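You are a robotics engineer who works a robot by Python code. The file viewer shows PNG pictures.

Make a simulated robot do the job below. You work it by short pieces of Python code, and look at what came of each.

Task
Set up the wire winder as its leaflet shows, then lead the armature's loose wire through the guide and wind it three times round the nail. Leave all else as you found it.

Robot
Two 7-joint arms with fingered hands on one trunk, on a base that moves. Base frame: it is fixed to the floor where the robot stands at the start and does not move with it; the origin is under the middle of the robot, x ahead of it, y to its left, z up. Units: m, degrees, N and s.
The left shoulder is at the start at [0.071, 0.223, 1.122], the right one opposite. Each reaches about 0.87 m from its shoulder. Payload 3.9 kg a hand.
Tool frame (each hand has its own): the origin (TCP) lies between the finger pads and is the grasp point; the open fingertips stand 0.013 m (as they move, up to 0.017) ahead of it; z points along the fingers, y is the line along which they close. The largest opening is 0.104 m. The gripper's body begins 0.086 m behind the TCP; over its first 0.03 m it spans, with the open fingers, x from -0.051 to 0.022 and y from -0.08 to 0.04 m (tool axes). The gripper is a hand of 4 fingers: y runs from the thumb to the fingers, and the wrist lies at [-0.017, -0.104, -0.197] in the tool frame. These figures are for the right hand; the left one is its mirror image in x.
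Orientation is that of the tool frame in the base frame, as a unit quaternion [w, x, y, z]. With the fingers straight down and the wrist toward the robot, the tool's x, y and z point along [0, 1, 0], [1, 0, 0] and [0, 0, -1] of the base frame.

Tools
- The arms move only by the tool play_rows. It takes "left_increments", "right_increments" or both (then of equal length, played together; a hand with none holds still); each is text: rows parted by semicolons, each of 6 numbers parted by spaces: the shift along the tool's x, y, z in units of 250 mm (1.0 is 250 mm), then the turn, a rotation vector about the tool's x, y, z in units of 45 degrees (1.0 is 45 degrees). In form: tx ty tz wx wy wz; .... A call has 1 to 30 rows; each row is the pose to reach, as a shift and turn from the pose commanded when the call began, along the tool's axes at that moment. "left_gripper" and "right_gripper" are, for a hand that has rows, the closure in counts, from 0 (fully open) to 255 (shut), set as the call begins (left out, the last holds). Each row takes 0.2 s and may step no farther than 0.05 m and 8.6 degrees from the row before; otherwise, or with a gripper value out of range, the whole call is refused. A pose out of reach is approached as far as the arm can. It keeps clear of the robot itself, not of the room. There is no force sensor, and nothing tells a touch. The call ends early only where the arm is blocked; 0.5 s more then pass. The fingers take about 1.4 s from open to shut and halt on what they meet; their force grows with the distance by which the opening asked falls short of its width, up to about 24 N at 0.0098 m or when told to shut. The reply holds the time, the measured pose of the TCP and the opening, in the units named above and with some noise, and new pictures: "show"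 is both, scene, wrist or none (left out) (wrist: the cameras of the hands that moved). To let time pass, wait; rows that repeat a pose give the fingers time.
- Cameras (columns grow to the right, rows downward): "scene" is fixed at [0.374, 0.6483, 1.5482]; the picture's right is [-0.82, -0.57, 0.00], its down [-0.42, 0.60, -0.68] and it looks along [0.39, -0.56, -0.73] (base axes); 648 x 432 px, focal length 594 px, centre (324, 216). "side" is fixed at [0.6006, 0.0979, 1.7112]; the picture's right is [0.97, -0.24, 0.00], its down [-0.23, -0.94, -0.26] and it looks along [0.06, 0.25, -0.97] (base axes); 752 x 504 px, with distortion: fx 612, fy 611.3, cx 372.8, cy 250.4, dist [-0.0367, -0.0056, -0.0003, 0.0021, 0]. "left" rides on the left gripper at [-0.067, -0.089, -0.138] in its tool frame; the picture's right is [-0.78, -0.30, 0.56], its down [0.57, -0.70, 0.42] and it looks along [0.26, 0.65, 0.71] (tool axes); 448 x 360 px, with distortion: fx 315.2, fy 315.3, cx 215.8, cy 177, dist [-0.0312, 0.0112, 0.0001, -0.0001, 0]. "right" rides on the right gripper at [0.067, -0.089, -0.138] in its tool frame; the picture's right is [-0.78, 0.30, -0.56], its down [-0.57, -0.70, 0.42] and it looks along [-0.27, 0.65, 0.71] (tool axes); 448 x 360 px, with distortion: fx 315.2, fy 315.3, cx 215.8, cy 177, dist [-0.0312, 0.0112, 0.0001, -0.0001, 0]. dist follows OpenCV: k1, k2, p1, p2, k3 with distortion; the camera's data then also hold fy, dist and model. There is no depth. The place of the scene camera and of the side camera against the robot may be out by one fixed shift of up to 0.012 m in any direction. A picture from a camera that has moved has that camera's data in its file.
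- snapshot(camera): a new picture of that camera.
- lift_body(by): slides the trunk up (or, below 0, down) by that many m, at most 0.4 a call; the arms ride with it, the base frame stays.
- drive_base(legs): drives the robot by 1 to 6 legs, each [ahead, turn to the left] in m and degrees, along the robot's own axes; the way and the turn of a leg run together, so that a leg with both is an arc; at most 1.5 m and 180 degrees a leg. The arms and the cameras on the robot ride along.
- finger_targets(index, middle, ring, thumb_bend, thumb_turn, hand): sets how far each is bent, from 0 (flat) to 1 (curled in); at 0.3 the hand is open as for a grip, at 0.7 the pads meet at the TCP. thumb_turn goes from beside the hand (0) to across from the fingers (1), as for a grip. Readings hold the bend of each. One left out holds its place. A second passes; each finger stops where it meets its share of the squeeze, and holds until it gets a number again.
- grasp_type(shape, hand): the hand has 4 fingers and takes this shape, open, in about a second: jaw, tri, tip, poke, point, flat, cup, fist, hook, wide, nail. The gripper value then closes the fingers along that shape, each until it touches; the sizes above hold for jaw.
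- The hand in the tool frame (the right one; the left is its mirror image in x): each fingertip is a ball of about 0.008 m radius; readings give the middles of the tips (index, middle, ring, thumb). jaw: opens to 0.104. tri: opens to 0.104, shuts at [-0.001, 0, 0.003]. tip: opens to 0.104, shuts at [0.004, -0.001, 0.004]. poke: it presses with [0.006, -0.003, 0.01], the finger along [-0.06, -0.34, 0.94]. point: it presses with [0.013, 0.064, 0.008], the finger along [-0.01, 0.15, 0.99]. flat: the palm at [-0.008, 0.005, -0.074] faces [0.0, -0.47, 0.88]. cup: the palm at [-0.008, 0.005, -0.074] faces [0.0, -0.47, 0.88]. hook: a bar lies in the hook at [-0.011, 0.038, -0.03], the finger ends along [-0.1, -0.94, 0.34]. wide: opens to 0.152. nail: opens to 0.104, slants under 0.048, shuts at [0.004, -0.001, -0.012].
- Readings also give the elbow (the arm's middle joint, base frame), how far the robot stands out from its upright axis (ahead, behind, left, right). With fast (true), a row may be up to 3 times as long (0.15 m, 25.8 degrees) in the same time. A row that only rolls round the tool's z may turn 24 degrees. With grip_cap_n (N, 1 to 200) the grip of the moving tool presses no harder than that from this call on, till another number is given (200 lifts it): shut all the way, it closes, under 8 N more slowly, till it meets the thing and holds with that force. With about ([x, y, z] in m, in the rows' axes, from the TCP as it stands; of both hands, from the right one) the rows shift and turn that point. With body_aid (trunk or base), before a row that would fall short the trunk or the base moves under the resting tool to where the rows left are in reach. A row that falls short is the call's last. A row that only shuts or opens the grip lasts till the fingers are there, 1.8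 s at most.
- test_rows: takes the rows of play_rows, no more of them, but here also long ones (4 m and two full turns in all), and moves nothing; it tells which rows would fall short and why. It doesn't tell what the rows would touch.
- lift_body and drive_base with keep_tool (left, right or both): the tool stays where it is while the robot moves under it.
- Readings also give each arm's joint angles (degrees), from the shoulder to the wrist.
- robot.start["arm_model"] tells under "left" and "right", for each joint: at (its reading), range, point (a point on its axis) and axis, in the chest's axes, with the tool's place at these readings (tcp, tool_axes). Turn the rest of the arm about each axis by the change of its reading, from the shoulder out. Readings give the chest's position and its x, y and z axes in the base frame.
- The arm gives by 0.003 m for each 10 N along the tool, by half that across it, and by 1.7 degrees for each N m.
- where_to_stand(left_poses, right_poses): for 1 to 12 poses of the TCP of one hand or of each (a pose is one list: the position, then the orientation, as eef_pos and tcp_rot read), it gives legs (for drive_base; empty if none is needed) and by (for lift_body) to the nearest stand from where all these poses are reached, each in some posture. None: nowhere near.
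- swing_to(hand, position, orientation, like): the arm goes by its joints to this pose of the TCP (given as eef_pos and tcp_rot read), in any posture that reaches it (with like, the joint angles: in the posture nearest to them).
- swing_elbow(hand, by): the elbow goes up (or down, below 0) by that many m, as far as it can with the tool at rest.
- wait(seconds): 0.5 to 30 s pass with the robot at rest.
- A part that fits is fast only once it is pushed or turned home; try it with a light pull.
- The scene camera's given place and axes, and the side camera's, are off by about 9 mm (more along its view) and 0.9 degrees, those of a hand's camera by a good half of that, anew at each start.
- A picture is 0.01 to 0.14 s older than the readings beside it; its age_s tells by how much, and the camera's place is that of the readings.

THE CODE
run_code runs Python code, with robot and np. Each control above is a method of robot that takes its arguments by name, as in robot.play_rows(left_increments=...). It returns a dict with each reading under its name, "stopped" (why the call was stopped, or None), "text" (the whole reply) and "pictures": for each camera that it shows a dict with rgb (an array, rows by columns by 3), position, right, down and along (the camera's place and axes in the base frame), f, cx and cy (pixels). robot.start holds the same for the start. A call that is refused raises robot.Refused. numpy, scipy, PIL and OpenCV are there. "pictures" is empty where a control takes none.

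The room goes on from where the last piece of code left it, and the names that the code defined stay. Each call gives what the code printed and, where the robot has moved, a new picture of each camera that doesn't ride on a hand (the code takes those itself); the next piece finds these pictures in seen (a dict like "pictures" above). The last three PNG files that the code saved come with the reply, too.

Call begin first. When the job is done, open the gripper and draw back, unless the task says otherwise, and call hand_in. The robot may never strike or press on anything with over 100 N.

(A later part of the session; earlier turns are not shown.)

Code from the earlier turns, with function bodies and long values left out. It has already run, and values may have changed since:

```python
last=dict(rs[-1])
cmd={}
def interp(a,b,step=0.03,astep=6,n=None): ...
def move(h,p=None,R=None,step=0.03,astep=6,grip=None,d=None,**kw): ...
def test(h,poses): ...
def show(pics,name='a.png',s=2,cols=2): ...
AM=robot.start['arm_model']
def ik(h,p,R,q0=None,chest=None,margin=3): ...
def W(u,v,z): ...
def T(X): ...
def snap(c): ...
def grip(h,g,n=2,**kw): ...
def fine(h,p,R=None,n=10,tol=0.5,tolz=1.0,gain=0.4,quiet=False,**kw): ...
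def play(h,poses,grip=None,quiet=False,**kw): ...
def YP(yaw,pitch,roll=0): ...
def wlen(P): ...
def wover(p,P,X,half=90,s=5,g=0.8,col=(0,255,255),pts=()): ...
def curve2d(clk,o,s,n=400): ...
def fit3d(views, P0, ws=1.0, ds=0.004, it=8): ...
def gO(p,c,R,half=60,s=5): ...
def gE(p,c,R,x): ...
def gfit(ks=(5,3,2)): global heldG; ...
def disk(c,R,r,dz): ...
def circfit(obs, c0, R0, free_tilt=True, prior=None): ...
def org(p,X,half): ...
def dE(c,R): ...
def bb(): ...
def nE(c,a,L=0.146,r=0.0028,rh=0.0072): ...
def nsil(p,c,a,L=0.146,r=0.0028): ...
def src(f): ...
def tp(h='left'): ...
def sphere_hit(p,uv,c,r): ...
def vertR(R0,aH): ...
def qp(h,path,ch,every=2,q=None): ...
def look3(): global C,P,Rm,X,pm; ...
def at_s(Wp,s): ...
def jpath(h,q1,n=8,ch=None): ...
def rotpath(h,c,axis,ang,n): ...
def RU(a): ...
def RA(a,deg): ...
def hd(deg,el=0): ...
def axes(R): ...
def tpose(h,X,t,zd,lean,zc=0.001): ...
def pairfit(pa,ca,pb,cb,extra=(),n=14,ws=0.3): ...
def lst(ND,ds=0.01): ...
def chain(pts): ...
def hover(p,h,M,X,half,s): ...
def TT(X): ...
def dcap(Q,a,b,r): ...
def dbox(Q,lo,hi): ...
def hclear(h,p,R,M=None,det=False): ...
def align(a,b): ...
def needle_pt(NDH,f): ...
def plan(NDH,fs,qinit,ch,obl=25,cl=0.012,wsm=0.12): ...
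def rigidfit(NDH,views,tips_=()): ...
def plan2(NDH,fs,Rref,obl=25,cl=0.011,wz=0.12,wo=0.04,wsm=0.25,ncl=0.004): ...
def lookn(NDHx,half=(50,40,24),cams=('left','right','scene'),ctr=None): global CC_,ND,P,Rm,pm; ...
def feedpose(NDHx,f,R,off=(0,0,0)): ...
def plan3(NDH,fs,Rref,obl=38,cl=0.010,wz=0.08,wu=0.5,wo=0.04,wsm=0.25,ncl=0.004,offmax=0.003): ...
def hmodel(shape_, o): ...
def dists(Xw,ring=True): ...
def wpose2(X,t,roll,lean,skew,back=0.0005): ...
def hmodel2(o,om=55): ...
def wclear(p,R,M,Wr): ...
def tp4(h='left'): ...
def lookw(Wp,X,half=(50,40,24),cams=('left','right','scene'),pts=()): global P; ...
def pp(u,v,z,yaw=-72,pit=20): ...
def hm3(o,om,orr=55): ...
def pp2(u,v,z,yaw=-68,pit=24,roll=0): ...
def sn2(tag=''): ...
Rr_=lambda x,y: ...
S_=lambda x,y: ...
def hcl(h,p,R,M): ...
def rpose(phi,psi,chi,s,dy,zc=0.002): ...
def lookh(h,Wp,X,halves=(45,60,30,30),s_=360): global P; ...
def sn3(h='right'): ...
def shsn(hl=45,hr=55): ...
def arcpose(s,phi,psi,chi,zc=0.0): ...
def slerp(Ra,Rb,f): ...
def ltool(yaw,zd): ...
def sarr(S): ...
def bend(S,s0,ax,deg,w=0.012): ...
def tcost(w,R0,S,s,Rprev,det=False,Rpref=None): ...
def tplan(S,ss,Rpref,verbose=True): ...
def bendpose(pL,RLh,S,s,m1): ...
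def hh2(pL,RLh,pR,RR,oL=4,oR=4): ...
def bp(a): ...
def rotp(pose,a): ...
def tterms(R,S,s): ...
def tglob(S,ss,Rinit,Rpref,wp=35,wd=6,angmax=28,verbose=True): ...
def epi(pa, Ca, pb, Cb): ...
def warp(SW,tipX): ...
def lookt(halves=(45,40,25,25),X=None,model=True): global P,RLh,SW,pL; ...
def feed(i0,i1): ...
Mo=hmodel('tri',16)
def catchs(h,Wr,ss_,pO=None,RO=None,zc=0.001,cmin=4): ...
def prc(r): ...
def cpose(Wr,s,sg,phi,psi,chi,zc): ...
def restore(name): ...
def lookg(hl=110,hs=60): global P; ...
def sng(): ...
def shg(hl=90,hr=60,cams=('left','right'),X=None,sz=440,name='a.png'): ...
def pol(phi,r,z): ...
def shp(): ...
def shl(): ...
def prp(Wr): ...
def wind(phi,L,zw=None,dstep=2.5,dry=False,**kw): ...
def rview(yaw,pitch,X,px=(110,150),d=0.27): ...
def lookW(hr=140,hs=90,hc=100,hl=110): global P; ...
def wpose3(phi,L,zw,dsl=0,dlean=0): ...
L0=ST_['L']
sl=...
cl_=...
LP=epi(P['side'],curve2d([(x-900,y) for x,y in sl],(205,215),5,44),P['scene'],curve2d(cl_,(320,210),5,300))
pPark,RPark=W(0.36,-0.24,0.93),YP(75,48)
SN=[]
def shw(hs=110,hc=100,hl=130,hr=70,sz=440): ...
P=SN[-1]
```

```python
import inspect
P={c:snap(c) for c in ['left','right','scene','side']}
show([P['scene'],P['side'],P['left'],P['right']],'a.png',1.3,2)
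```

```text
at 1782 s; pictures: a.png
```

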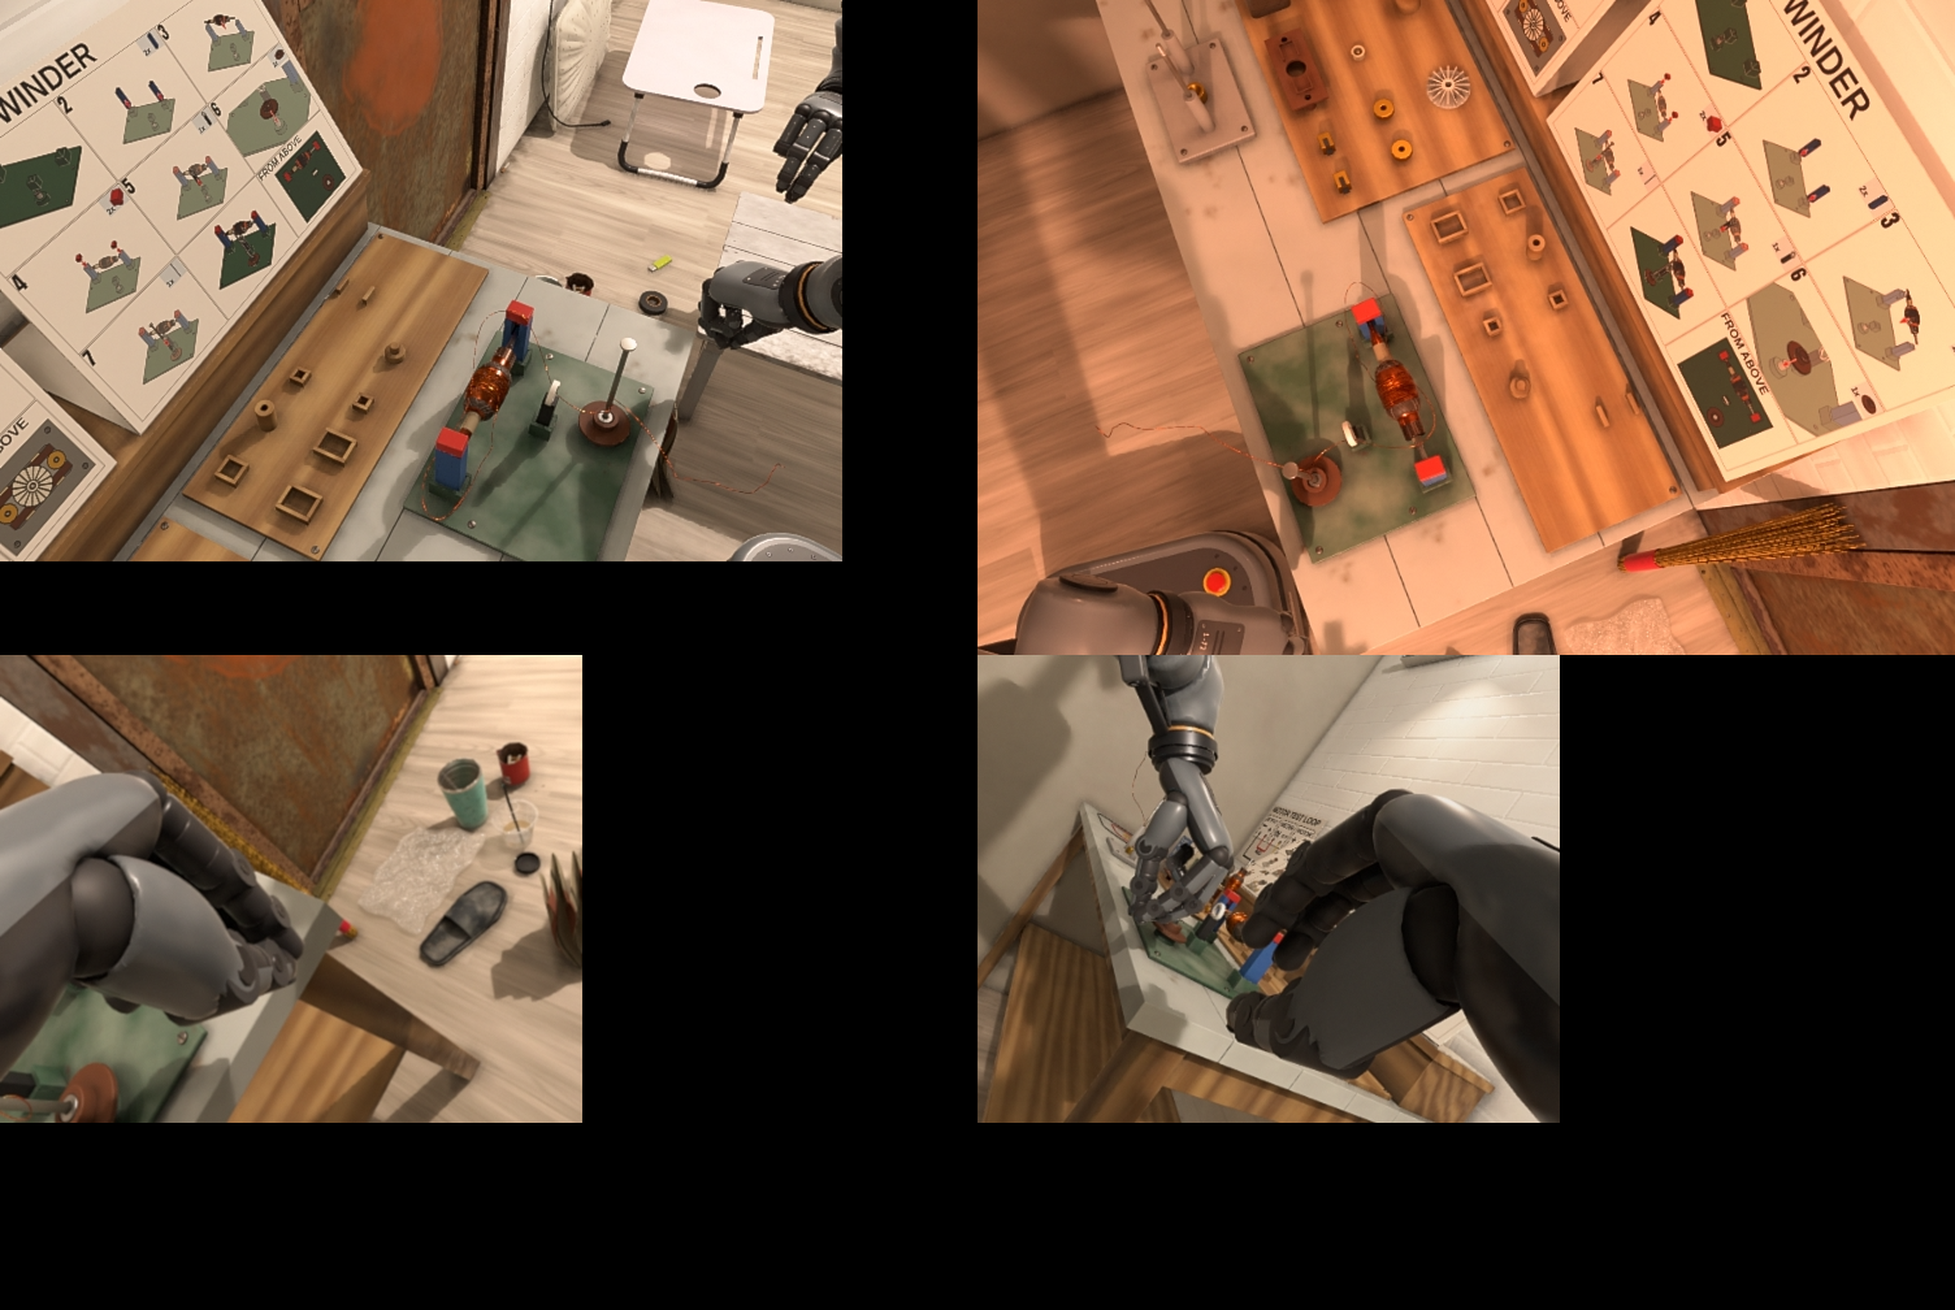

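```python
Cs=curve2d([(833,502),(805,488),(780,520),(755,570),(700,608),(660,611),(600,595),(540,573),(470,559),(410,551),(370,545),(340,490),(290,415),(240,345),(190,288),(150,250),(100,208)],(455,270),5.6)
Cd=curve2d([(x-900,y) for x,y in [(950,374),(990,410),(1010,382),(1045,362),(1085,377),(1130,385),(1200,378),(1260,375),(1312,376),(1350,408),(1410,445),(1480,478),(1550,502),(1600,516),(1680,527)]],(80,245),4.5)
W0=epi(P['scene'],Cs[::3],P['side'],Cd)
Wr=fit3d([(P['scene'],Cs),(P['side'],Cd)],W0)
print(len(Wr)*4); prp(Wr[::3])
print(np.round([T(x) for x in Wr[::4]],3))
show([wover(P['scene'],Wr[::2],W(0.38,0.18,0.92),half=110,s=4,g=0.6),wover(P['side'],Wr[::2],W(0.38,0.18,0.92),half=110,s=4,g=0.6),wover(P['scene'],None,W(0.38,0.18,0.92),half=110,s=4,g=0.6),wover(P['side'],None,W(0.38,0.18,0.92),half=110,s=4,g=0.6)],'a.png',1,2)
```

```text
rms px 0.22
240
147 169 1.006 | 148 164 1.0 | 146 165 0.992 | 144 168 0.983 | 142 166 0.972 | 142 160 0.962 | 142 152 0.954 | 141 142 0.948 | 138 133 0.942 | 136 124 0.934 | 134 117 0.926 | 134 109 0.919 | 135 99 0.915 | 137 87 0.912 | 138 75 0.909 | 138 63 0.907 | 139 51 0.906 | 138 40 0.904 | 137 28 0.902 | 130 17 0.899 | 
[[0.331 0.207 1.006]
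 [0.334 0.204 0.998]
 [0.337 0.212 0.986]
 [0.342 0.217 0.972]
 [0.349 0.212 0.959]
 [0.36  0.207 0.95 ]
 [0.374 0.204 0.942]
 [0.387 0.202 0.931]
 [0.396 0.197 0.921]
 [0.402 0.185 0.915]
 [0.412 0.172 0.911]
 [0.423 0.16  0.908]
 [0.434 0.149 0.906]
 [0.446 0.14  0.903]
 [0.459 0.13  0.9  ]]
origin (427, 250) s 4; origin (55, 236) s 4; origin (427, 250) s 4; origin (55, 236) s 4;
at 1782 s; pictures: a.png
```

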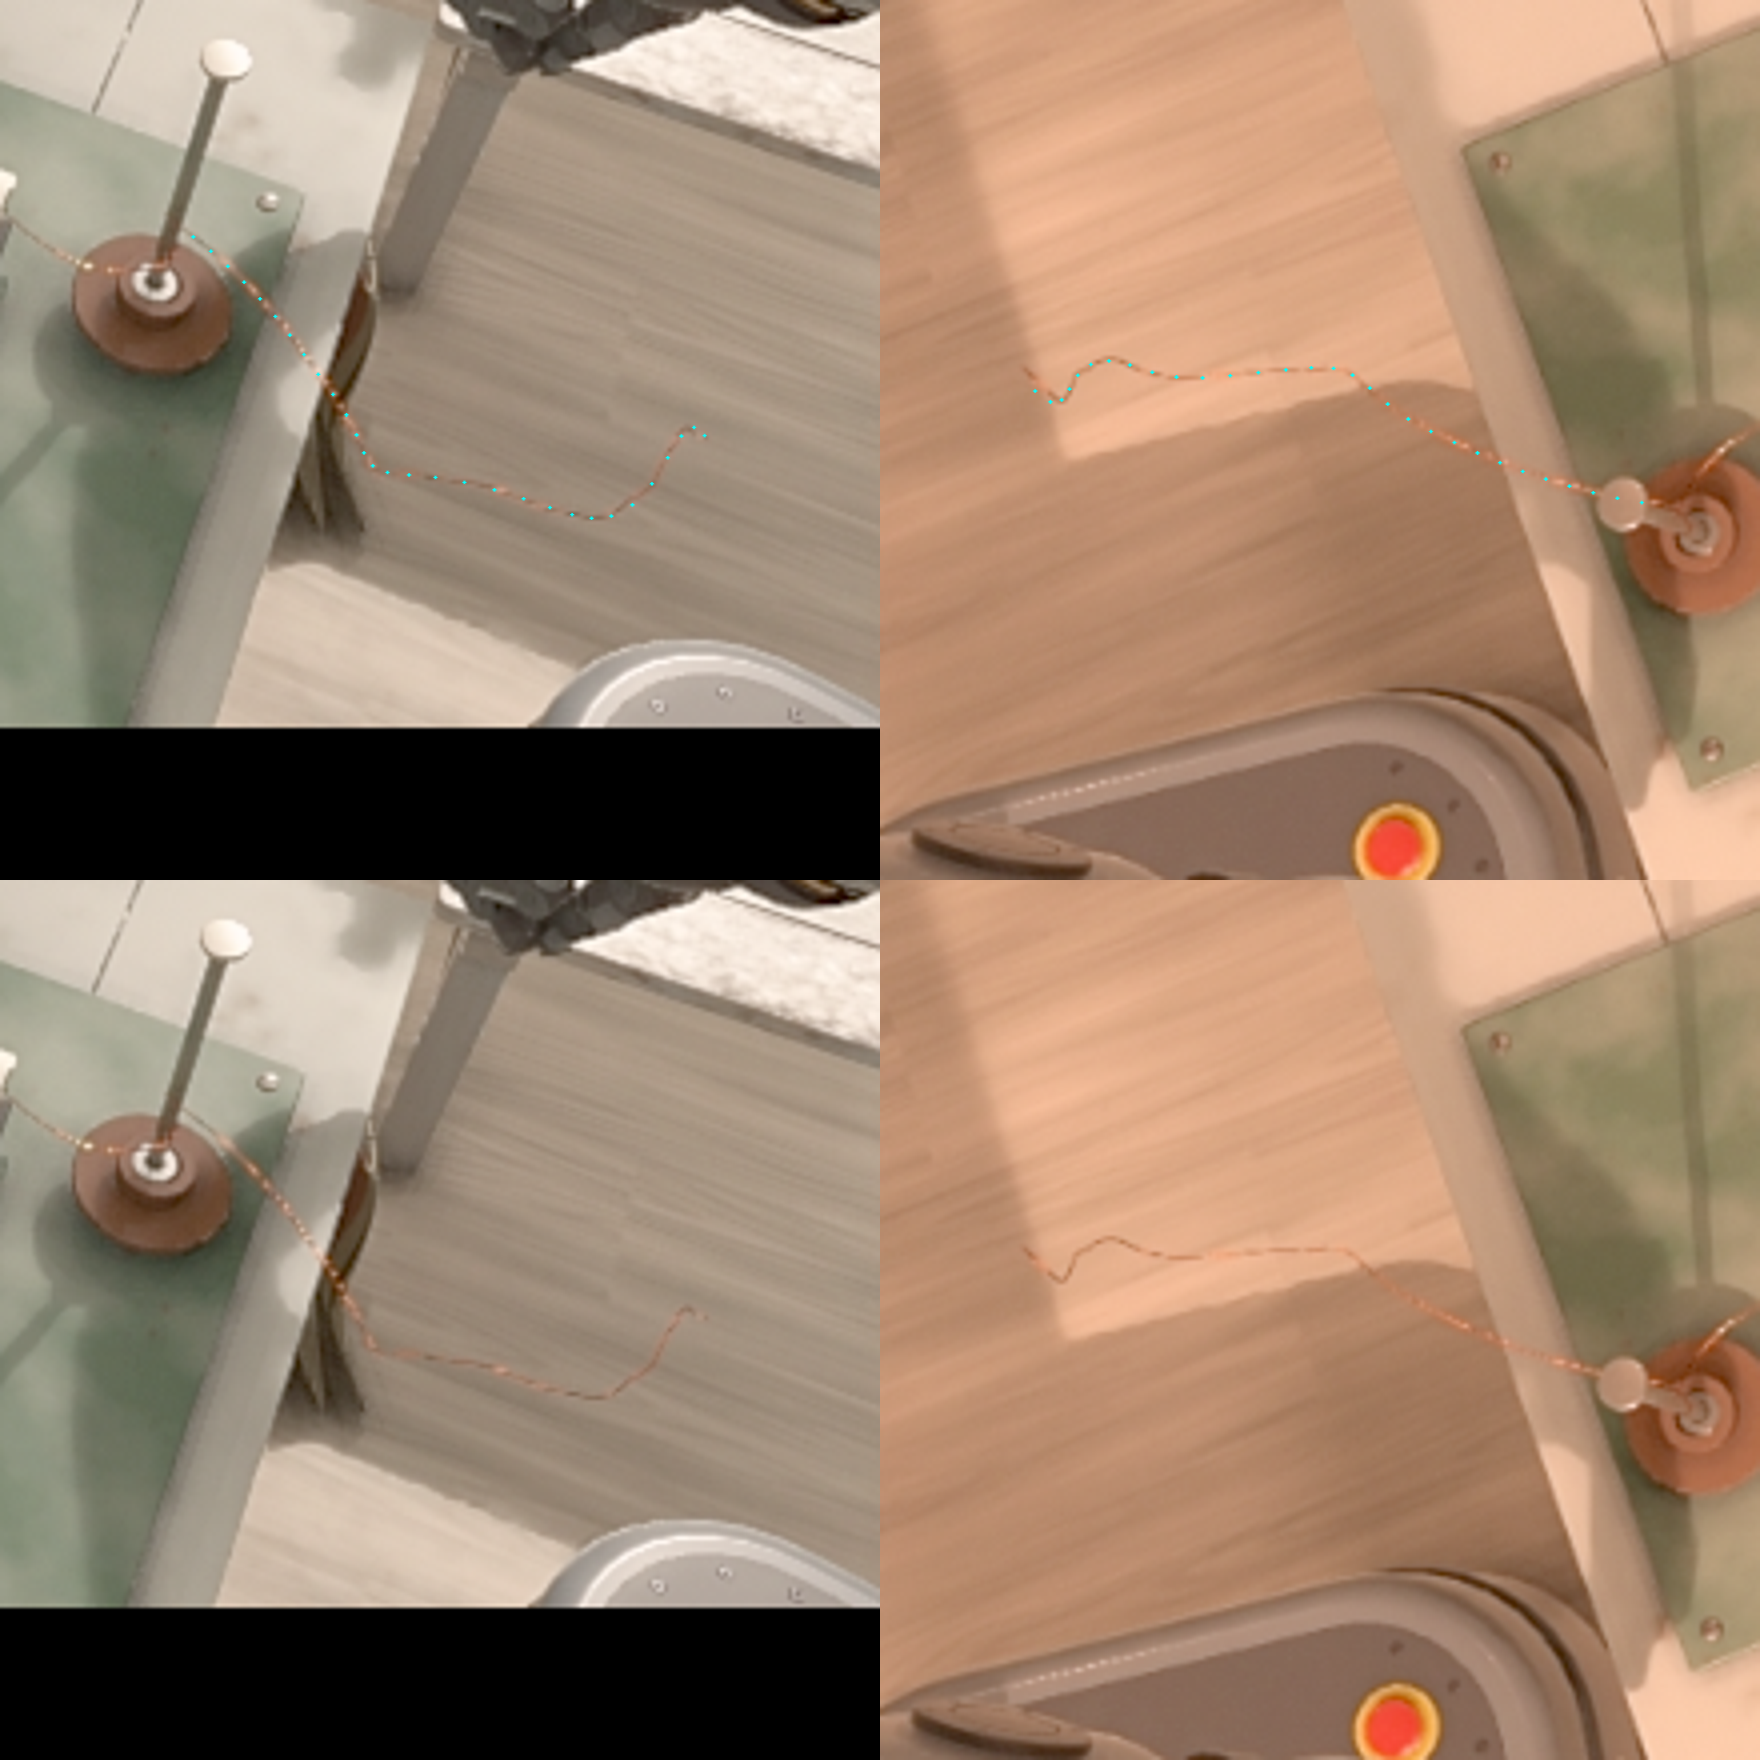

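```python
r=move('left',d=(0,0,0.17))
res=catchs('left',Wr,[0.060,0.068,0.076],zc=0.001)
print(len(res))
cand=[r for r in res if r['sg']==1 and r['psi']==0 and abs(r['phi'])<=30]
for r in cand[:25]:
    prc(r); print('   wclear open',round(wclear(r['p'],r['R'],Mo,Wr)*1000,1))
```

```text
left uvz [ 0.3756 -0.0232  1.0476] err mm [-0.5 -0.5 -1.7] deg [-0.3 -0.5 -0.2] w 0.0002
1957
{'sc': 19.5, 'c': 59.0, 'hh': 99.0, 's': 60.0, 'sg': 1.0, 'phi': -30.0, 'psi': 0.0, 'chi': 0.0} [0.3511 0.211  0.9574] y [-0.13 -0.92  0.36] z [-0.77 -0.14 -0.63]
   wclear open 6.7
{'sc': 19.5, 'c': 50.4, 'hh': 99.0, 's': 60.0, 'sg': 1.0, 'phi': -20.0, 'psi': 0.0, 'chi': 0.0} [0.351  0.2109 0.9575] y [-0.26 -0.93  0.25] z [-0.73  0.03 -0.68]
   wclear open 6.7
{'sc': 19.5, 'c': 44.8, 'hh': 99.0, 's': 60.0, 'sg': 1.0, 'phi': -10.0, 'psi': 0.0, 'chi': 0.0} [0.351  0.2107 0.9575] y [-0.39 -0.91  0.13] z [-0.68  0.19 -0.71]
   wclear open 6.7
{'sc': 19.5, 'c': 44.7, 'hh': 99.0, 's': 60.0, 'sg': 1.0, 'phi': 0.0, 'psi': 0.0, 'chi': 0.0} [0.3509 0.2106 0.9575] y [-0.5  -0.87  0.  ] z [-0.6   0.34 -0.72]
   wclear open 6.7
{'sc': 19.5, 'c': 41.7, 'hh': 99.0, 's': 60.0, 'sg': 1.0, 'phi': 10.0, 'psi': 0.0, 'chi': 0.0} [0.3508 0.2104 0.9575] y [-0.59 -0.79 -0.13] z [-0.5   0.49 -0.71]
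   wclear open 6.7
{'sc': 19.5, 'c': 39.0, 'hh': 99.0, 's': 60.0, 'sg': 1.0, 'phi': 20.0, 'psi': 0.0, 'chi': 0.0} [0.3507 0.2103 0.9575] y [-0.67 -0.7  -0.25] z [-0.39  0.62 -0.68]
   wclear open 6.7
{'sc': 19.5, 'c': 38.7, 'hh': 99.0, 's': 60.0, 'sg': 1.0, 'phi': 30.0, 'psi': 0.0, 'chi': 0.0} [0.3506 0.2102 0.9574] y [-0.73 -0.58 -0.36] z [-0.27  0.73 -0.63]
   wclear open 6.7
{'sc': 19.5, 'c': 69.8, 'hh': 99.0, 's': 68.0, 'sg': 1.0, 'phi': -30.0, 'psi': 0.0, 'chi': 0.0} [0.3566 0.2084 0.9526] y [-0.05 -0.91  0.41] z [-0.63 -0.29 -0.72]
   wclear open 6.6
{'sc': 19.5, 'c': 62.3, 'hh': 99.0, 's': 68.0, 'sg': 1.0, 'phi': -20.0, 'psi': 0.0, 'chi': 0.0} [0.3566 0.2083 0.9527] y [-0.16 -0.95  0.28] z [-0.62 -0.13 -0.78]
   wclear open 6.6
{'sc': 19.5, 'c': 55.6, 'hh': 99.0, 's': 68.0, 'sg': 1.0, 'phi': -10.0, 'psi': 0.0, 'chi': 0.0} [0.3565 0.2081 0.9527] y [-0.26 -0.95  0.14] z [-0.58  0.04 -0.81]
   wclear open 6.6
{'sc': 19.5, 'c': 51.3, 'hh': 99.0, 's': 68.0, 'sg': 1.0, 'phi': 0.0, 'psi': 0.0, 'chi': 0.0} [0.3565 0.2079 0.9527] y [-0.36 -0.93 -0.  ] z [-0.52  0.2  -0.83]
   wclear open 6.6
{'sc': 19.5, 'c': 49.7, 'hh': 99.0, 's': 68.0, 'sg': 1.0, 'phi': 10.0, 'psi': 0.0, 'chi': 0.0} [0.3564 0.2078 0.9527] y [-0.45 -0.88 -0.14] z [-0.45  0.36 -0.81]
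   wclear open 6.6
{'sc': 19.5, 'c': 47.9, 'hh': 99.0, 's': 68.0, 'sg': 1.0, 'phi': 20.0, 'psi': 0.0, 'chi': 0.0} [0.3563 0.2076 0.9527] y [-0.52 -0.81 -0.28] z [-0.37  0.51 -0.78]
   wclear open 6.6
{'sc': 19.5, 'c': 46.1, 'hh': 99.0, 's': 68.0, 'sg': 1.0, 'phi': 30.0, 'psi': 0.0, 'chi': 0.0} [0.3562 0.2075 0.9526] y [-0.57 -0.71 -0.41] z [-0.27  0.64 -0.72]
   wclear open 6.6
{'sc': 19.5, 'c': 71.7, 'hh': 99.0, 's': 76.0, 'sg': 1.0, 'phi': -30.0, 'psi': 0.0, 'chi': 0.0} [0.3632 0.2066 0.9488] y [ 0.02 -0.9   0.44] z [-0.53 -0.38 -0.76]
   wclear open 6.6
{'sc': 19.5, 'c': 65.1, 'hh': 99.0, 's': 76.0, 'sg': 1.0, 'phi': -20.0, 'psi': 0.0, 'chi': 0.0} [0.3632 0.2064 0.9489] y [-0.07 -0.95  0.3 ] z [-0.53 -0.22 -0.82]
   wclear open 6.6
{'sc': 19.5, 'c': 57.7, 'hh': 99.0, 's': 76.0, 'sg': 1.0, 'phi': -10.0, 'psi': 0.0, 'chi': 0.0} [0.3632 0.2062 0.9489] y [-0.16 -0.97  0.15] z [-0.51 -0.05 -0.86]
   wclear open 6.6
{'sc': 19.5, 'c': 50.8, 'hh': 99.0, 's': 76.0, 'sg': 1.0, 'phi': 0.0, 'psi': 0.0, 'chi': 0.0} [0.3632 0.2061 0.949 ] y [-0.25 -0.97 -0.  ] z [-0.47  0.12 -0.87]
   wclear open 6.6
{'sc': 19.5, 'c': 46.7, 'hh': 99.0, 's': 76.0, 'sg': 1.0, 'phi': 10.0, 'psi': 0.0, 'chi': 0.0} [0.3631 0.2059 0.9489] y [-0.33 -0.93 -0.15] z [-0.42  0.29 -0.86]
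   wclear open 6.6
{'sc': 19.5, 'c': 44.9, 'hh': 99.0, 's': 76.0, 'sg': 1.0, 'phi': 20.0, 'psi': 0.0, 'chi': 0.0} [0.3631 0.2058 0.9489] y [-0.4  -0.87 -0.3 ] z [-0.36  0.45 -0.82]
   wclear open 6.6
{'sc': 19.5, 'c': 43.1, 'hh': 99.0, 's': 76.0, 'sg': 1.0, 'phi': 30.0, 'psi': 0.0, 'chi': 0.0} [0.363  0.2056 0.9488] y [-0.45 -0.78 -0.44] z [-0.28  0.59 -0.76]
   wclear open 6.6
{'sc': 18.0, 'c': 45.2, 'hh': 99.0, 's': 60.0, 'sg': 1.0, 'phi': -30.0, 'psi': 0.0, 'chi': -10.0} [0.3512 0.211  0.9573] y [-0.13 -0.92  0.36] z [-0.86 -0.07 -0.5 ]
   wclear open 6.7
{'sc': 18.0, 'c': 71.1, 'hh': 99.0, 's': 60.0, 'sg': 1.0, 'phi': -30.0, 'psi': 0.0, 'chi': 10.0} [0.3509 0.2111 0.9575] y [-0.13 -0.92  0.36] z [-0.65 -0.2  -0.74]
   wclear open 6.7
{'sc': 18.0, 'c': 34.1, 'hh': 99.0, 's': 60.0, 'sg': 1.0, 'phi': -20.0, 'psi': 0.0, 'chi': -10.0} [0.3511 0.2108 0.9573] y [-0.26 -0.93  0.25] z [-0.83  0.09 -0.55]
   wclear open 6.7
{'sc': 18.0, 'c': 65.4, 'hh': 99.0, 's': 60.0, 'sg': 1.0, 'phi': -20.0, 'psi': 0.0, 'chi': 10.0} [0.3509 0.2109 0.9576] y [-0.26 -0.93  0.25] z [-0.61 -0.04 -0.79]
   wclear open 6.7
at 1784 s; pictures: scene, side
```

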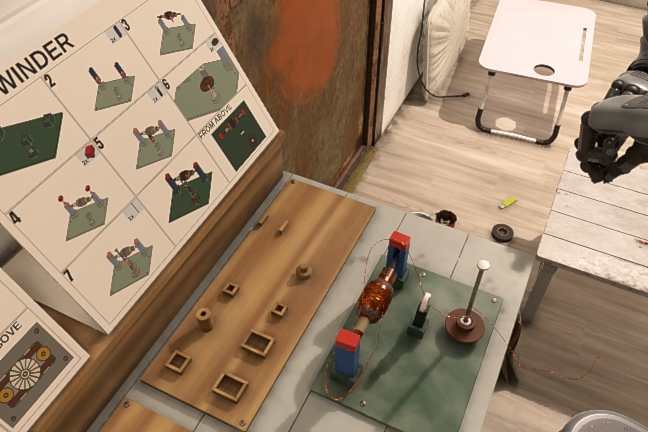

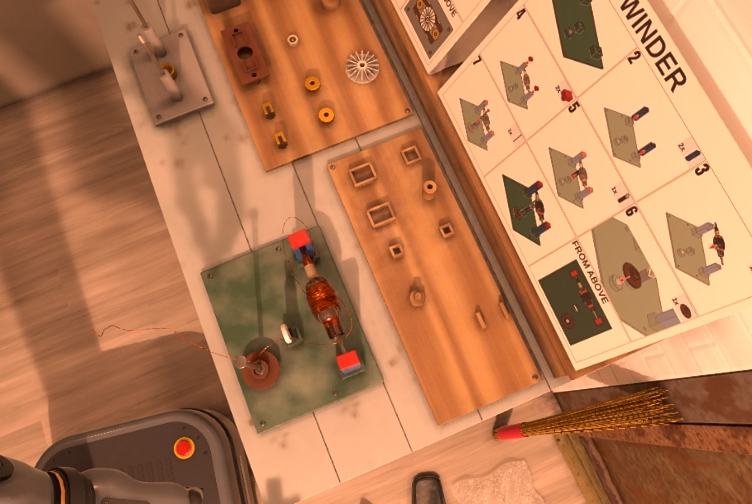

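```python
print(AM['left']['range'], np.round(last['left_joint angles']))
for s in (0.066,0.076):
  for ph in (-40,-25,-10):
    for chi in (0,12,24):
      for psi in (0,-15,15):
        p,R=cpose(Wr,s,1,ph,psi,chi,0.001); q,e=ik('left',p,R)
        print(s,ph,chi,psi,'y',T(R[:,1]).round(2),'z',T(R[:,2]).round(2),np.round(q),round(e,1),'wc',round(wclear(p,R,Mo,Wr)*1000,1))
```

```text
[[-66.0, 170.0], [-23.0, 147.0], [-147.0, 147.0], [2.0, 144.0], [-164.0, 164.0], [-115.0, 115.0], [-172.0, 172.0]] [-14.  13. -46. 135. -12. -80.  18.]
0.066 -40 0 0 y [ 0.05 -0.85  0.52] z [-0.67 -0.41 -0.62] [   4.   38.   -8.   75.  113. -111.  -71.] 0.0 wc 6.7
0.066 -40 0 -15 y [ 0.24 -0.91  0.35] z [-0.67 -0.41 -0.62] [  -1.   38.   -5.   83.  109. -103.  -57.] 0.0 wc 4.9
0.066 -40 0 15 y [-0.14 -0.74  0.65] z [-0.67 -0.41 -0.62] [  14.   45.  -27.   67.  126. -111.  -89.] 0.0 wc 6.2
0.066 -40 12 0 y [ 0.05 -0.85  0.52] z [-0.5  -0.47 -0.73] [  -4.   32.    4.   87.  104. -109.  -73.] 0.0 wc 6.7
0.066 -40 12 -15 y [ 0.24 -0.91  0.35] z [-0.51 -0.42 -0.75] [  -8.   23.   12.   95.   91. -109.  -59.] 0.0 wc 4.2
0.066 -40 12 15 y [-0.14 -0.74  0.65] z [-0.51 -0.51 -0.69] [   1.   37.   -5.   78.  113. -112.  -88.] 0.0 wc 6.2
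0.066 -40 24 0 y [ 0.05 -0.85  0.52] z [-0.31 -0.5  -0.8 ] [ -12.   30.    8.   97.  102. -101.  -78.] 0.0 wc 6.7
0.066 -40 24 -15 y [ 0.24 -0.91  0.35] z [-0.33 -0.41 -0.85] [-17.  30.   9. 105.  94. -94. -64.] 0.0 wc 3.9
0.066 -40 24 15 y [-0.14 -0.74  0.65] z [-0.32 -0.59 -0.74] [  -7.   39.   -1.   87.  115. -103.  -94.] 0.0 wc 2.6
0.066 -25 0 0 y [-0.13 -0.93  0.34] z [-0.66 -0.18 -0.73] [   5.   39.  -12.   85.  103. -110.  -67.] 0.0 wc 6.7
0.066 -25 0 -15 y [ 0.07 -0.98  0.17] z [-0.66 -0.18 -0.73] [  -1.   32.   -2.   92.   92. -110.  -53.] 0.0 wc 5.5
0.066 -25 0 15 y [-0.31 -0.82  0.48] z [-0.66 -0.18 -0.73] [  13.   44.  -24.   78.  112. -112.  -82.] 0.0 wc 6.2
0.066 -25 12 0 y [-0.13 -0.93  0.34] z [-0.49 -0.24 -0.84] [  -4.   32.    0.   95.   93. -110.  -71.] 0.0 wc 6.7
0.066 -25 12 -15 y [ 0.07 -0.98  0.17] z [-0.49 -0.19 -0.85] [  -8.   31.    2.  103.   86. -105.  -58.] 0.0 wc 4.8
0.066 -25 12 15 y [-0.31 -0.82  0.48] z [-0.51 -0.29 -0.81] [   3.   41.  -10.   88.  106. -110.  -85.] 0.0 wc 6.1
0.066 -25 24 0 y [-0.13 -0.93  0.34] z [-0.3  -0.29 -0.91] [ -11.   34.    3.  104.   93. -101.  -77.] 0.0 wc 6.7
0.066 -25 24 -15 y [ 0.07 -0.98  0.17] z [-0.3  -0.19 -0.94] [-15.  30.   4. 112.  82. -97. -64.] 0.0 wc 4.6
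0.066 -25 24 15 y [-0.31 -0.82  0.48] z [-0.33 -0.38 -0.86] [  -5.   42.   -5.   95.  106. -102.  -91.] 0.0 wc 3.1
0.066 -10 0 0 y [-0.29 -0.95  0.14] z [-0.61  0.07 -0.79] [   6.   39.  -16.   93.   92. -112.  -63.] 0.0 wc 6.7
0.066 -10 0 -15 y [-0.09 -1.   -0.02] z [-0.61  0.07 -0.79] [   1.   38.  -11.  100.   86. -107.  -50.] 0.0 wc 5.8
0.066 -10 0 15 y [-0.48 -0.83  0.29] z [-0.61  0.07 -0.79] [  14.   45.  -28.   87.  103. -112.  -76.] 0.0 wc 6.2
0.066 -10 12 0 y [-0.29 -0.95  0.14] z [-0.44  0.   -0.9 ] [  -2.   35.   -7.  103.   84. -110.  -69.] 0.0 wc 6.7
0.066 -10 12 -15 y [-0.09 -1.   -0.02] z [-0.43  0.06 -0.9 ] [  -7.   37.   -7.  110.   79. -103.  -56.] 0.0 wc 5.3
0.066 -10 12 15 y [-0.48 -0.83  0.29] z [-0.46 -0.04 -0.89] [   4.   40.  -14.   96.   94. -112.  -81.] 0.0 wc 6.0
0.066 -10 24 0 y [-0.29 -0.95  0.14] z [-0.25 -0.06 -0.97] [ -10.   38.   -5.  111.   84. -100.  -75.] 0.0 wc 6.7
0.066 -10 24 -15 y [-0.09 -1.   -0.02] z [-0.23  0.04 -0.97] [ -14.   29.   -1.  118.   68. -101.  -64.] 0.0 wc 5.2
0.066 -10 24 15 y [-0.48 -0.83  0.29] z [-0.29 -0.16 -0.94] [  -4.   43.  -10.  103.   95. -103.  -88.] 0.0 wc 4.8
0.076 -40 0 0 y [ 0.11 -0.82  0.56] z [-0.52 -0.53 -0.67] [  -2.   35.   -0.   80.  111. -106.  -74.] 0.0 wc 6.7
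0.076 -40 0 -15 y [ 0.33 -0.85  0.42] z [-0.52 -0.53 -0.67] [  -6.   24.   12.   88.   97. -107.  -59.] 0.0 wc 4.7
0.076 -40 0 15 y [-0.11 -0.74  0.67] z [-0.52 -0.53 -0.67] [   6.   43.  -14.   73.  121. -107.  -91.] 0.0 wc 6.2
0.076 -40 12 0 y [ 0.11 -0.82  0.56] z [-0.33 -0.56 -0.76] [-10.  39.   1.  90. 113. -94. -80.] 0.0 wc 6.6
0.076 -40 12 -15 y [ 0.33 -0.85  0.42] z [-0.35 -0.52 -0.78] [-15.  31.   8.  99. 100. -92. -64.] 0.0 wc 4.3
0.076 -40 12 15 y [-0.11 -0.74  0.67] z [-0.33 -0.61 -0.72] [  -4.   39.   -3.   82.  116. -103.  -94.] 0.0 wc 6.0
0.076 -40 24 0 y [ 0.11 -0.82  0.56] z [-0.13 -0.57 -0.81] [-18.  38.   4.  99. 112. -85. -86.] 0.0 wc 6.6
0.076 -40 24 -15 y [ 0.33 -0.85  0.42] z [-0.16 -0.48 -0.86] [-22.  28.  11. 108.  95. -85. -69.] 0.0 wc 4.4
0.076 -40 24 15 y [-0.11 -0.74  0.67] z [-0.13 -0.66 -0.74] [ -12.   41.    0.   90.  119.  -93. -101.] 0.0 wc 5.9
0.076 -25 0 0 y [-0.03 -0.93  0.37] z [-0.53 -0.3  -0.79] [  -2.   32.   -0.   90.   96. -108.  -69.] 0.0 wc 6.6
0.076 -25 0 -15 y [ 0.19 -0.95  0.23] z [-0.53 -0.3  -0.79] [  -7.   29.    5.   97.   89. -104.  -56.] 0.0 wc 4.8
0.076 -25 0 15 y [-0.25 -0.84  0.48] z [-0.53 -0.3  -0.79] [   4.   39.  -10.   84.  106. -110.  -82.] 0.0 wc 6.1
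0.076 -25 12 0 y [-0.03 -0.93  0.37] z [-0.34 -0.34 -0.88] [  -9.   28.    6.  100.   90. -104.  -74.] 0.0 wc 6.6
0.076 -25 12 -15 y [ 0.19 -0.95  0.23] z [-0.35 -0.29 -0.89] [-14.  29.   6. 107.  85. -96. -61.] 0.0 wc 4.4
0.076 -25 12 15 y [-0.25 -0.84  0.48] z [-0.35 -0.39 -0.85] [  -4.   32.    2.   93.   97. -109.  -86.] 0.0 wc 6.0
0.076 -25 24 0 y [-0.03 -0.93  0.37] z [-0.14 -0.36 -0.92] [-17.  30.   8. 108.  91. -94. -80.] 0.0 wc 6.6
0.076 -25 24 -15 y [ 0.19 -0.95  0.23] z [-0.15 -0.26 -0.95] [-21.  24.   9. 116.  78. -91. -67.] 0.0 wc 4.6
0.076 -25 24 15 y [-0.25 -0.84  0.48] z [-0.16 -0.46 -0.88] [-12.  38.   1. 100. 104. -96. -95.] 0.0 wc 5.1
0.076 -10 0 0 y [-0.16 -0.97  0.15] z [-0.51 -0.05 -0.86] [  -1.   31.   -3.   98.   83. -112.  -64.] 0.0 wc 6.6
0.076 -10 0 -15 y [ 0.06 -1.    0.02] z [-0.51 -0.05 -0.86] [  -6.   34.   -4.  104.   81. -102.  -52.] 0.0 wc 4.8
0.076 -10 0 15 y [-0.38 -0.88  0.27] z [-0.51 -0.05 -0.86] [   5.   38.  -12.   92.   93. -112.  -76.] 0.0 wc 6.0
0.076 -10 12 0 y [-0.16 -0.97  0.15] z [-0.32 -0.09 -0.94] [  -8.   29.    0.  107.   79. -106.  -70.] 0.0 wc 6.6
0.076 -10 12 -15 y [ 0.06 -1.    0.02] z [-0.32 -0.04 -0.95] [ -13.   28.    1.  114.   71. -100.  -58.] 0.0 wc 4.5
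0.076 -10 12 15 y [-0.38 -0.88  0.27] z [-0.33 -0.14 -0.93] [  -3.   34.   -4.  101.   88. -109.  -82.] 0.0 wc 5.9
0.076 -10 24 0 y [-0.16 -0.97  0.15] z [-0.12 -0.13 -0.98] [-16.  32.   2. 115.  78. -95. -77.] 0.0 wc 6.6
0.076 -10 24 -15 y [ 0.06 -1.    0.02] z [-0.11 -0.03 -0.99] [-20.  28.   1. 122.  66. -91. -65.] 0.0 wc 4.7
0.076 -10 24 15 y [-0.38 -0.88  0.27] z [-0.15 -0.23 -0.96] [ -11.   35.   -0.  108.   88. -101.  -90.] 0.0 wc 5.8
at 1784 s; pictures: none, as the robot has not moved
```

```python
pC,RC=cpose(Wr,0.070,1,-20,0,18,0.001)
print(T(pC),T(RC[:,1]).round(2),T(RC[:,2]).round(2),np.round(ik('left',pC,RC)[0]))
pH=pC-0.13*RC[:,2]
path=interp(cmd['left'],(pH,RC),0.02,4)
print(len(path),'clr',min(hclear('left',p,R,Mo) for p,R in path),'wc',min(wclear(p,R,Mo,Wr) for p,R in path))
print([round(wclear(pC-k*0.01*RC[:,2],RC,Mo,Wr)*1000,1) for k in range(13)])
t_=test('left',path[:30])
if 'every' in t_['text'].split('\n')[0]:
    r=play('left',path,grip=212)
    if not r['stopped']:
        r=move('left',pC-0.035*RC[:,2],RC,step=0.015)
        P={c:snap(c) for c in ['left','right','scene','side']}
        X=at_s(Wr,0.09)[0]
        show([wover(P['left'],Wr[::2],X,half=110,s=4,g=0.6),wover(P['right'],Wr[::2],X,half=55,s=8,g=0.6),wover(P['scene'],Wr[::2],X,half=110,s=4,g=0.6),wover(P['side'],Wr[::2],X,half=110,s=4,g=0.6)],'a.png',1,2)
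```

```text
[0.3579 0.2078 0.9518] [-0.14 -0.95  0.29] [-0.31 -0.24 -0.92] [  -9.   23.    8.  105.   81. -110.  -75.]
18 clr 0.09128313309460875 wc 0.07368828671604721
[np.float64(6.7), np.float64(8.4), np.float64(12.8), np.float64(15.3), np.float64(16.4), np.float64(20.2), np.float64(25.7), np.float64(32.2), np.float64(39.2), np.float64(47.0), np.float64(55.5), np.float64(64.4), np.float64(73.5)]
every row is in reach
left fingertips at the last pose, as now bent (base frame): [[0.352, 0.289, 1.07], [0.37, 0.29, 1.067], [0.407, 0.314, 1.121], [0.36, 0.295, 1.069]]
left uvz [0.3986 0.2375 1.0722] err mm [-0.1 -1.   0.8] deg [ 0.1 -0.3 -0.1] w 0.0159
left uvz [0.369  0.2171 0.9825] err mm [ 0.1  1.  -1.5] deg [ 0.  -0.3 -0.1] w 0.0159
origin (112, 157) s 4; origin (71, 67) s 8; origin (432, 260) s 4; origin (40, 218) s 4;
at 1790 s; pictures: scene, side, a.png
```

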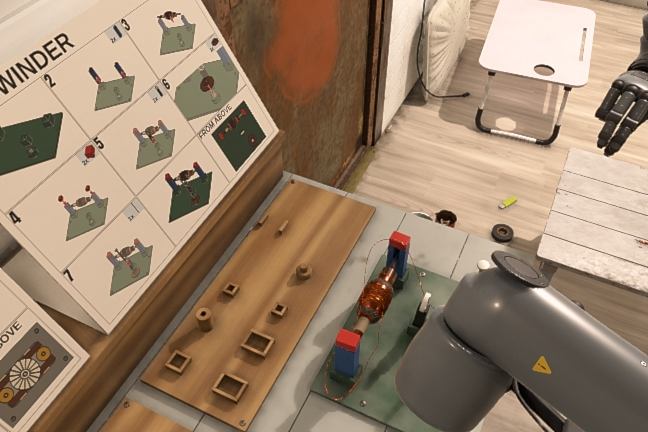

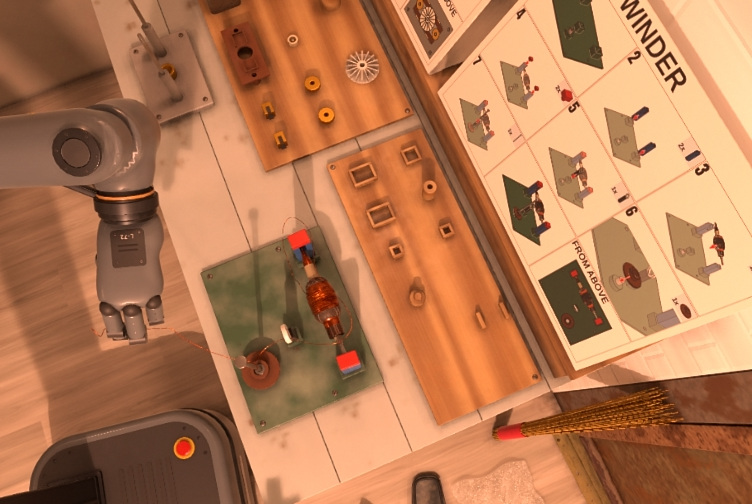

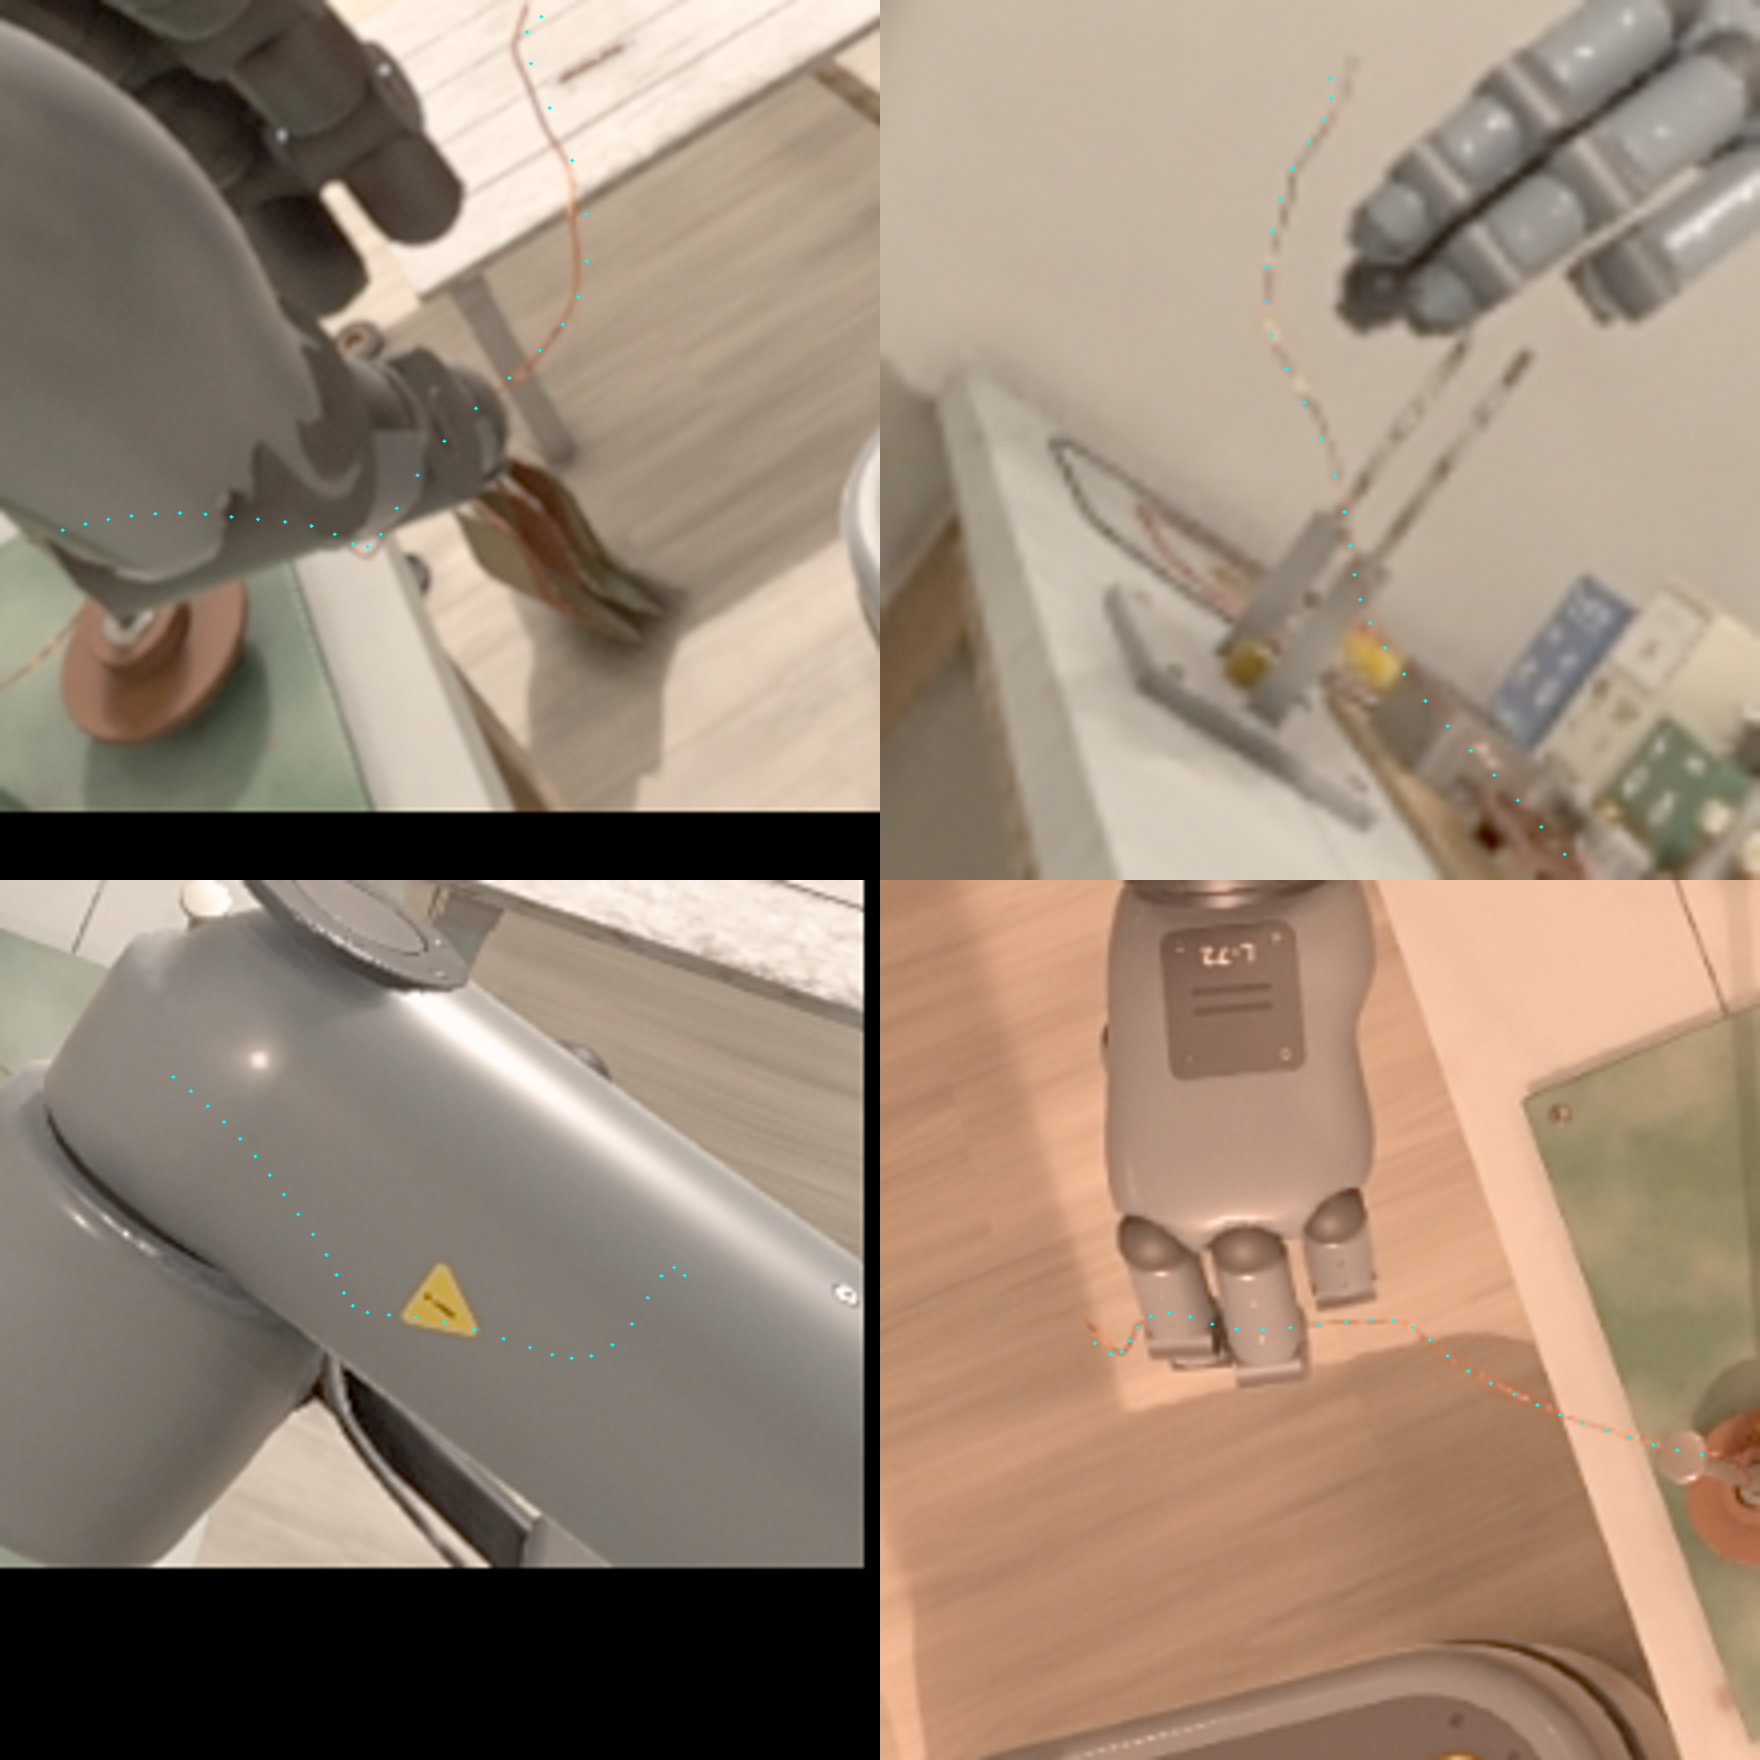

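```python
pC,RC=cpose(Wr,0.070,1,-20,0,18,0.0)
r=move('left',pC-0.012*RC[:,2],RC,step=0.012)
r=fine('left',pC,RC,step=0.006)
P0={c:snap(c) for c in ['left','right']}
print(grip('left',238,2,grip_cap_n=6)[0],tp())
P1={c:snap(c) for c in ['left','right']}
print(grip('left',255,3)[0],tp())
P={c:snap(c) for c in ['left','right','scene','side']}
X=at_s(Wr,0.07)[0]
show([wover(p_['left'],Wr[::2],X,half=80,s=4,g=0.6) for p_ in (P0,P1,P)]+[wover(p_['right'],Wr[::2],X,half=40,s=8,g=0.6) for p_ in (P0,P1,P)],'a.png',1,3)
```

```text
left uvz [0.3608 0.2108 0.9622] err mm [-0.5  0.4  0.3] deg [ 0.  -0.3 -0.1] w 0.0159
left uvz [0.3577 0.2079 0.951 ] off [0.1 0.3 0.1] [ 0.12 -0.31 -0.1 ] w 0.0159 it 1
0.0062 [[-8.2, 11.3, 4.4], [10.8, 11.9, 3.9], [0.2, -11.5, 2.5]]
0.0001 [[-7.0, 5.2, 4.1], [10.7, 3.2, 3.3], [-0.1, -3.5, 1.9]]
origin (130, 154) s 4; origin (130, 154) s 4; origin (130, 154) s 4; origin (81, 71) s 8; origin (81, 71) s 8; origin (81, 71) s 8;
at 1794 s; pictures: scene, side, a.png
```

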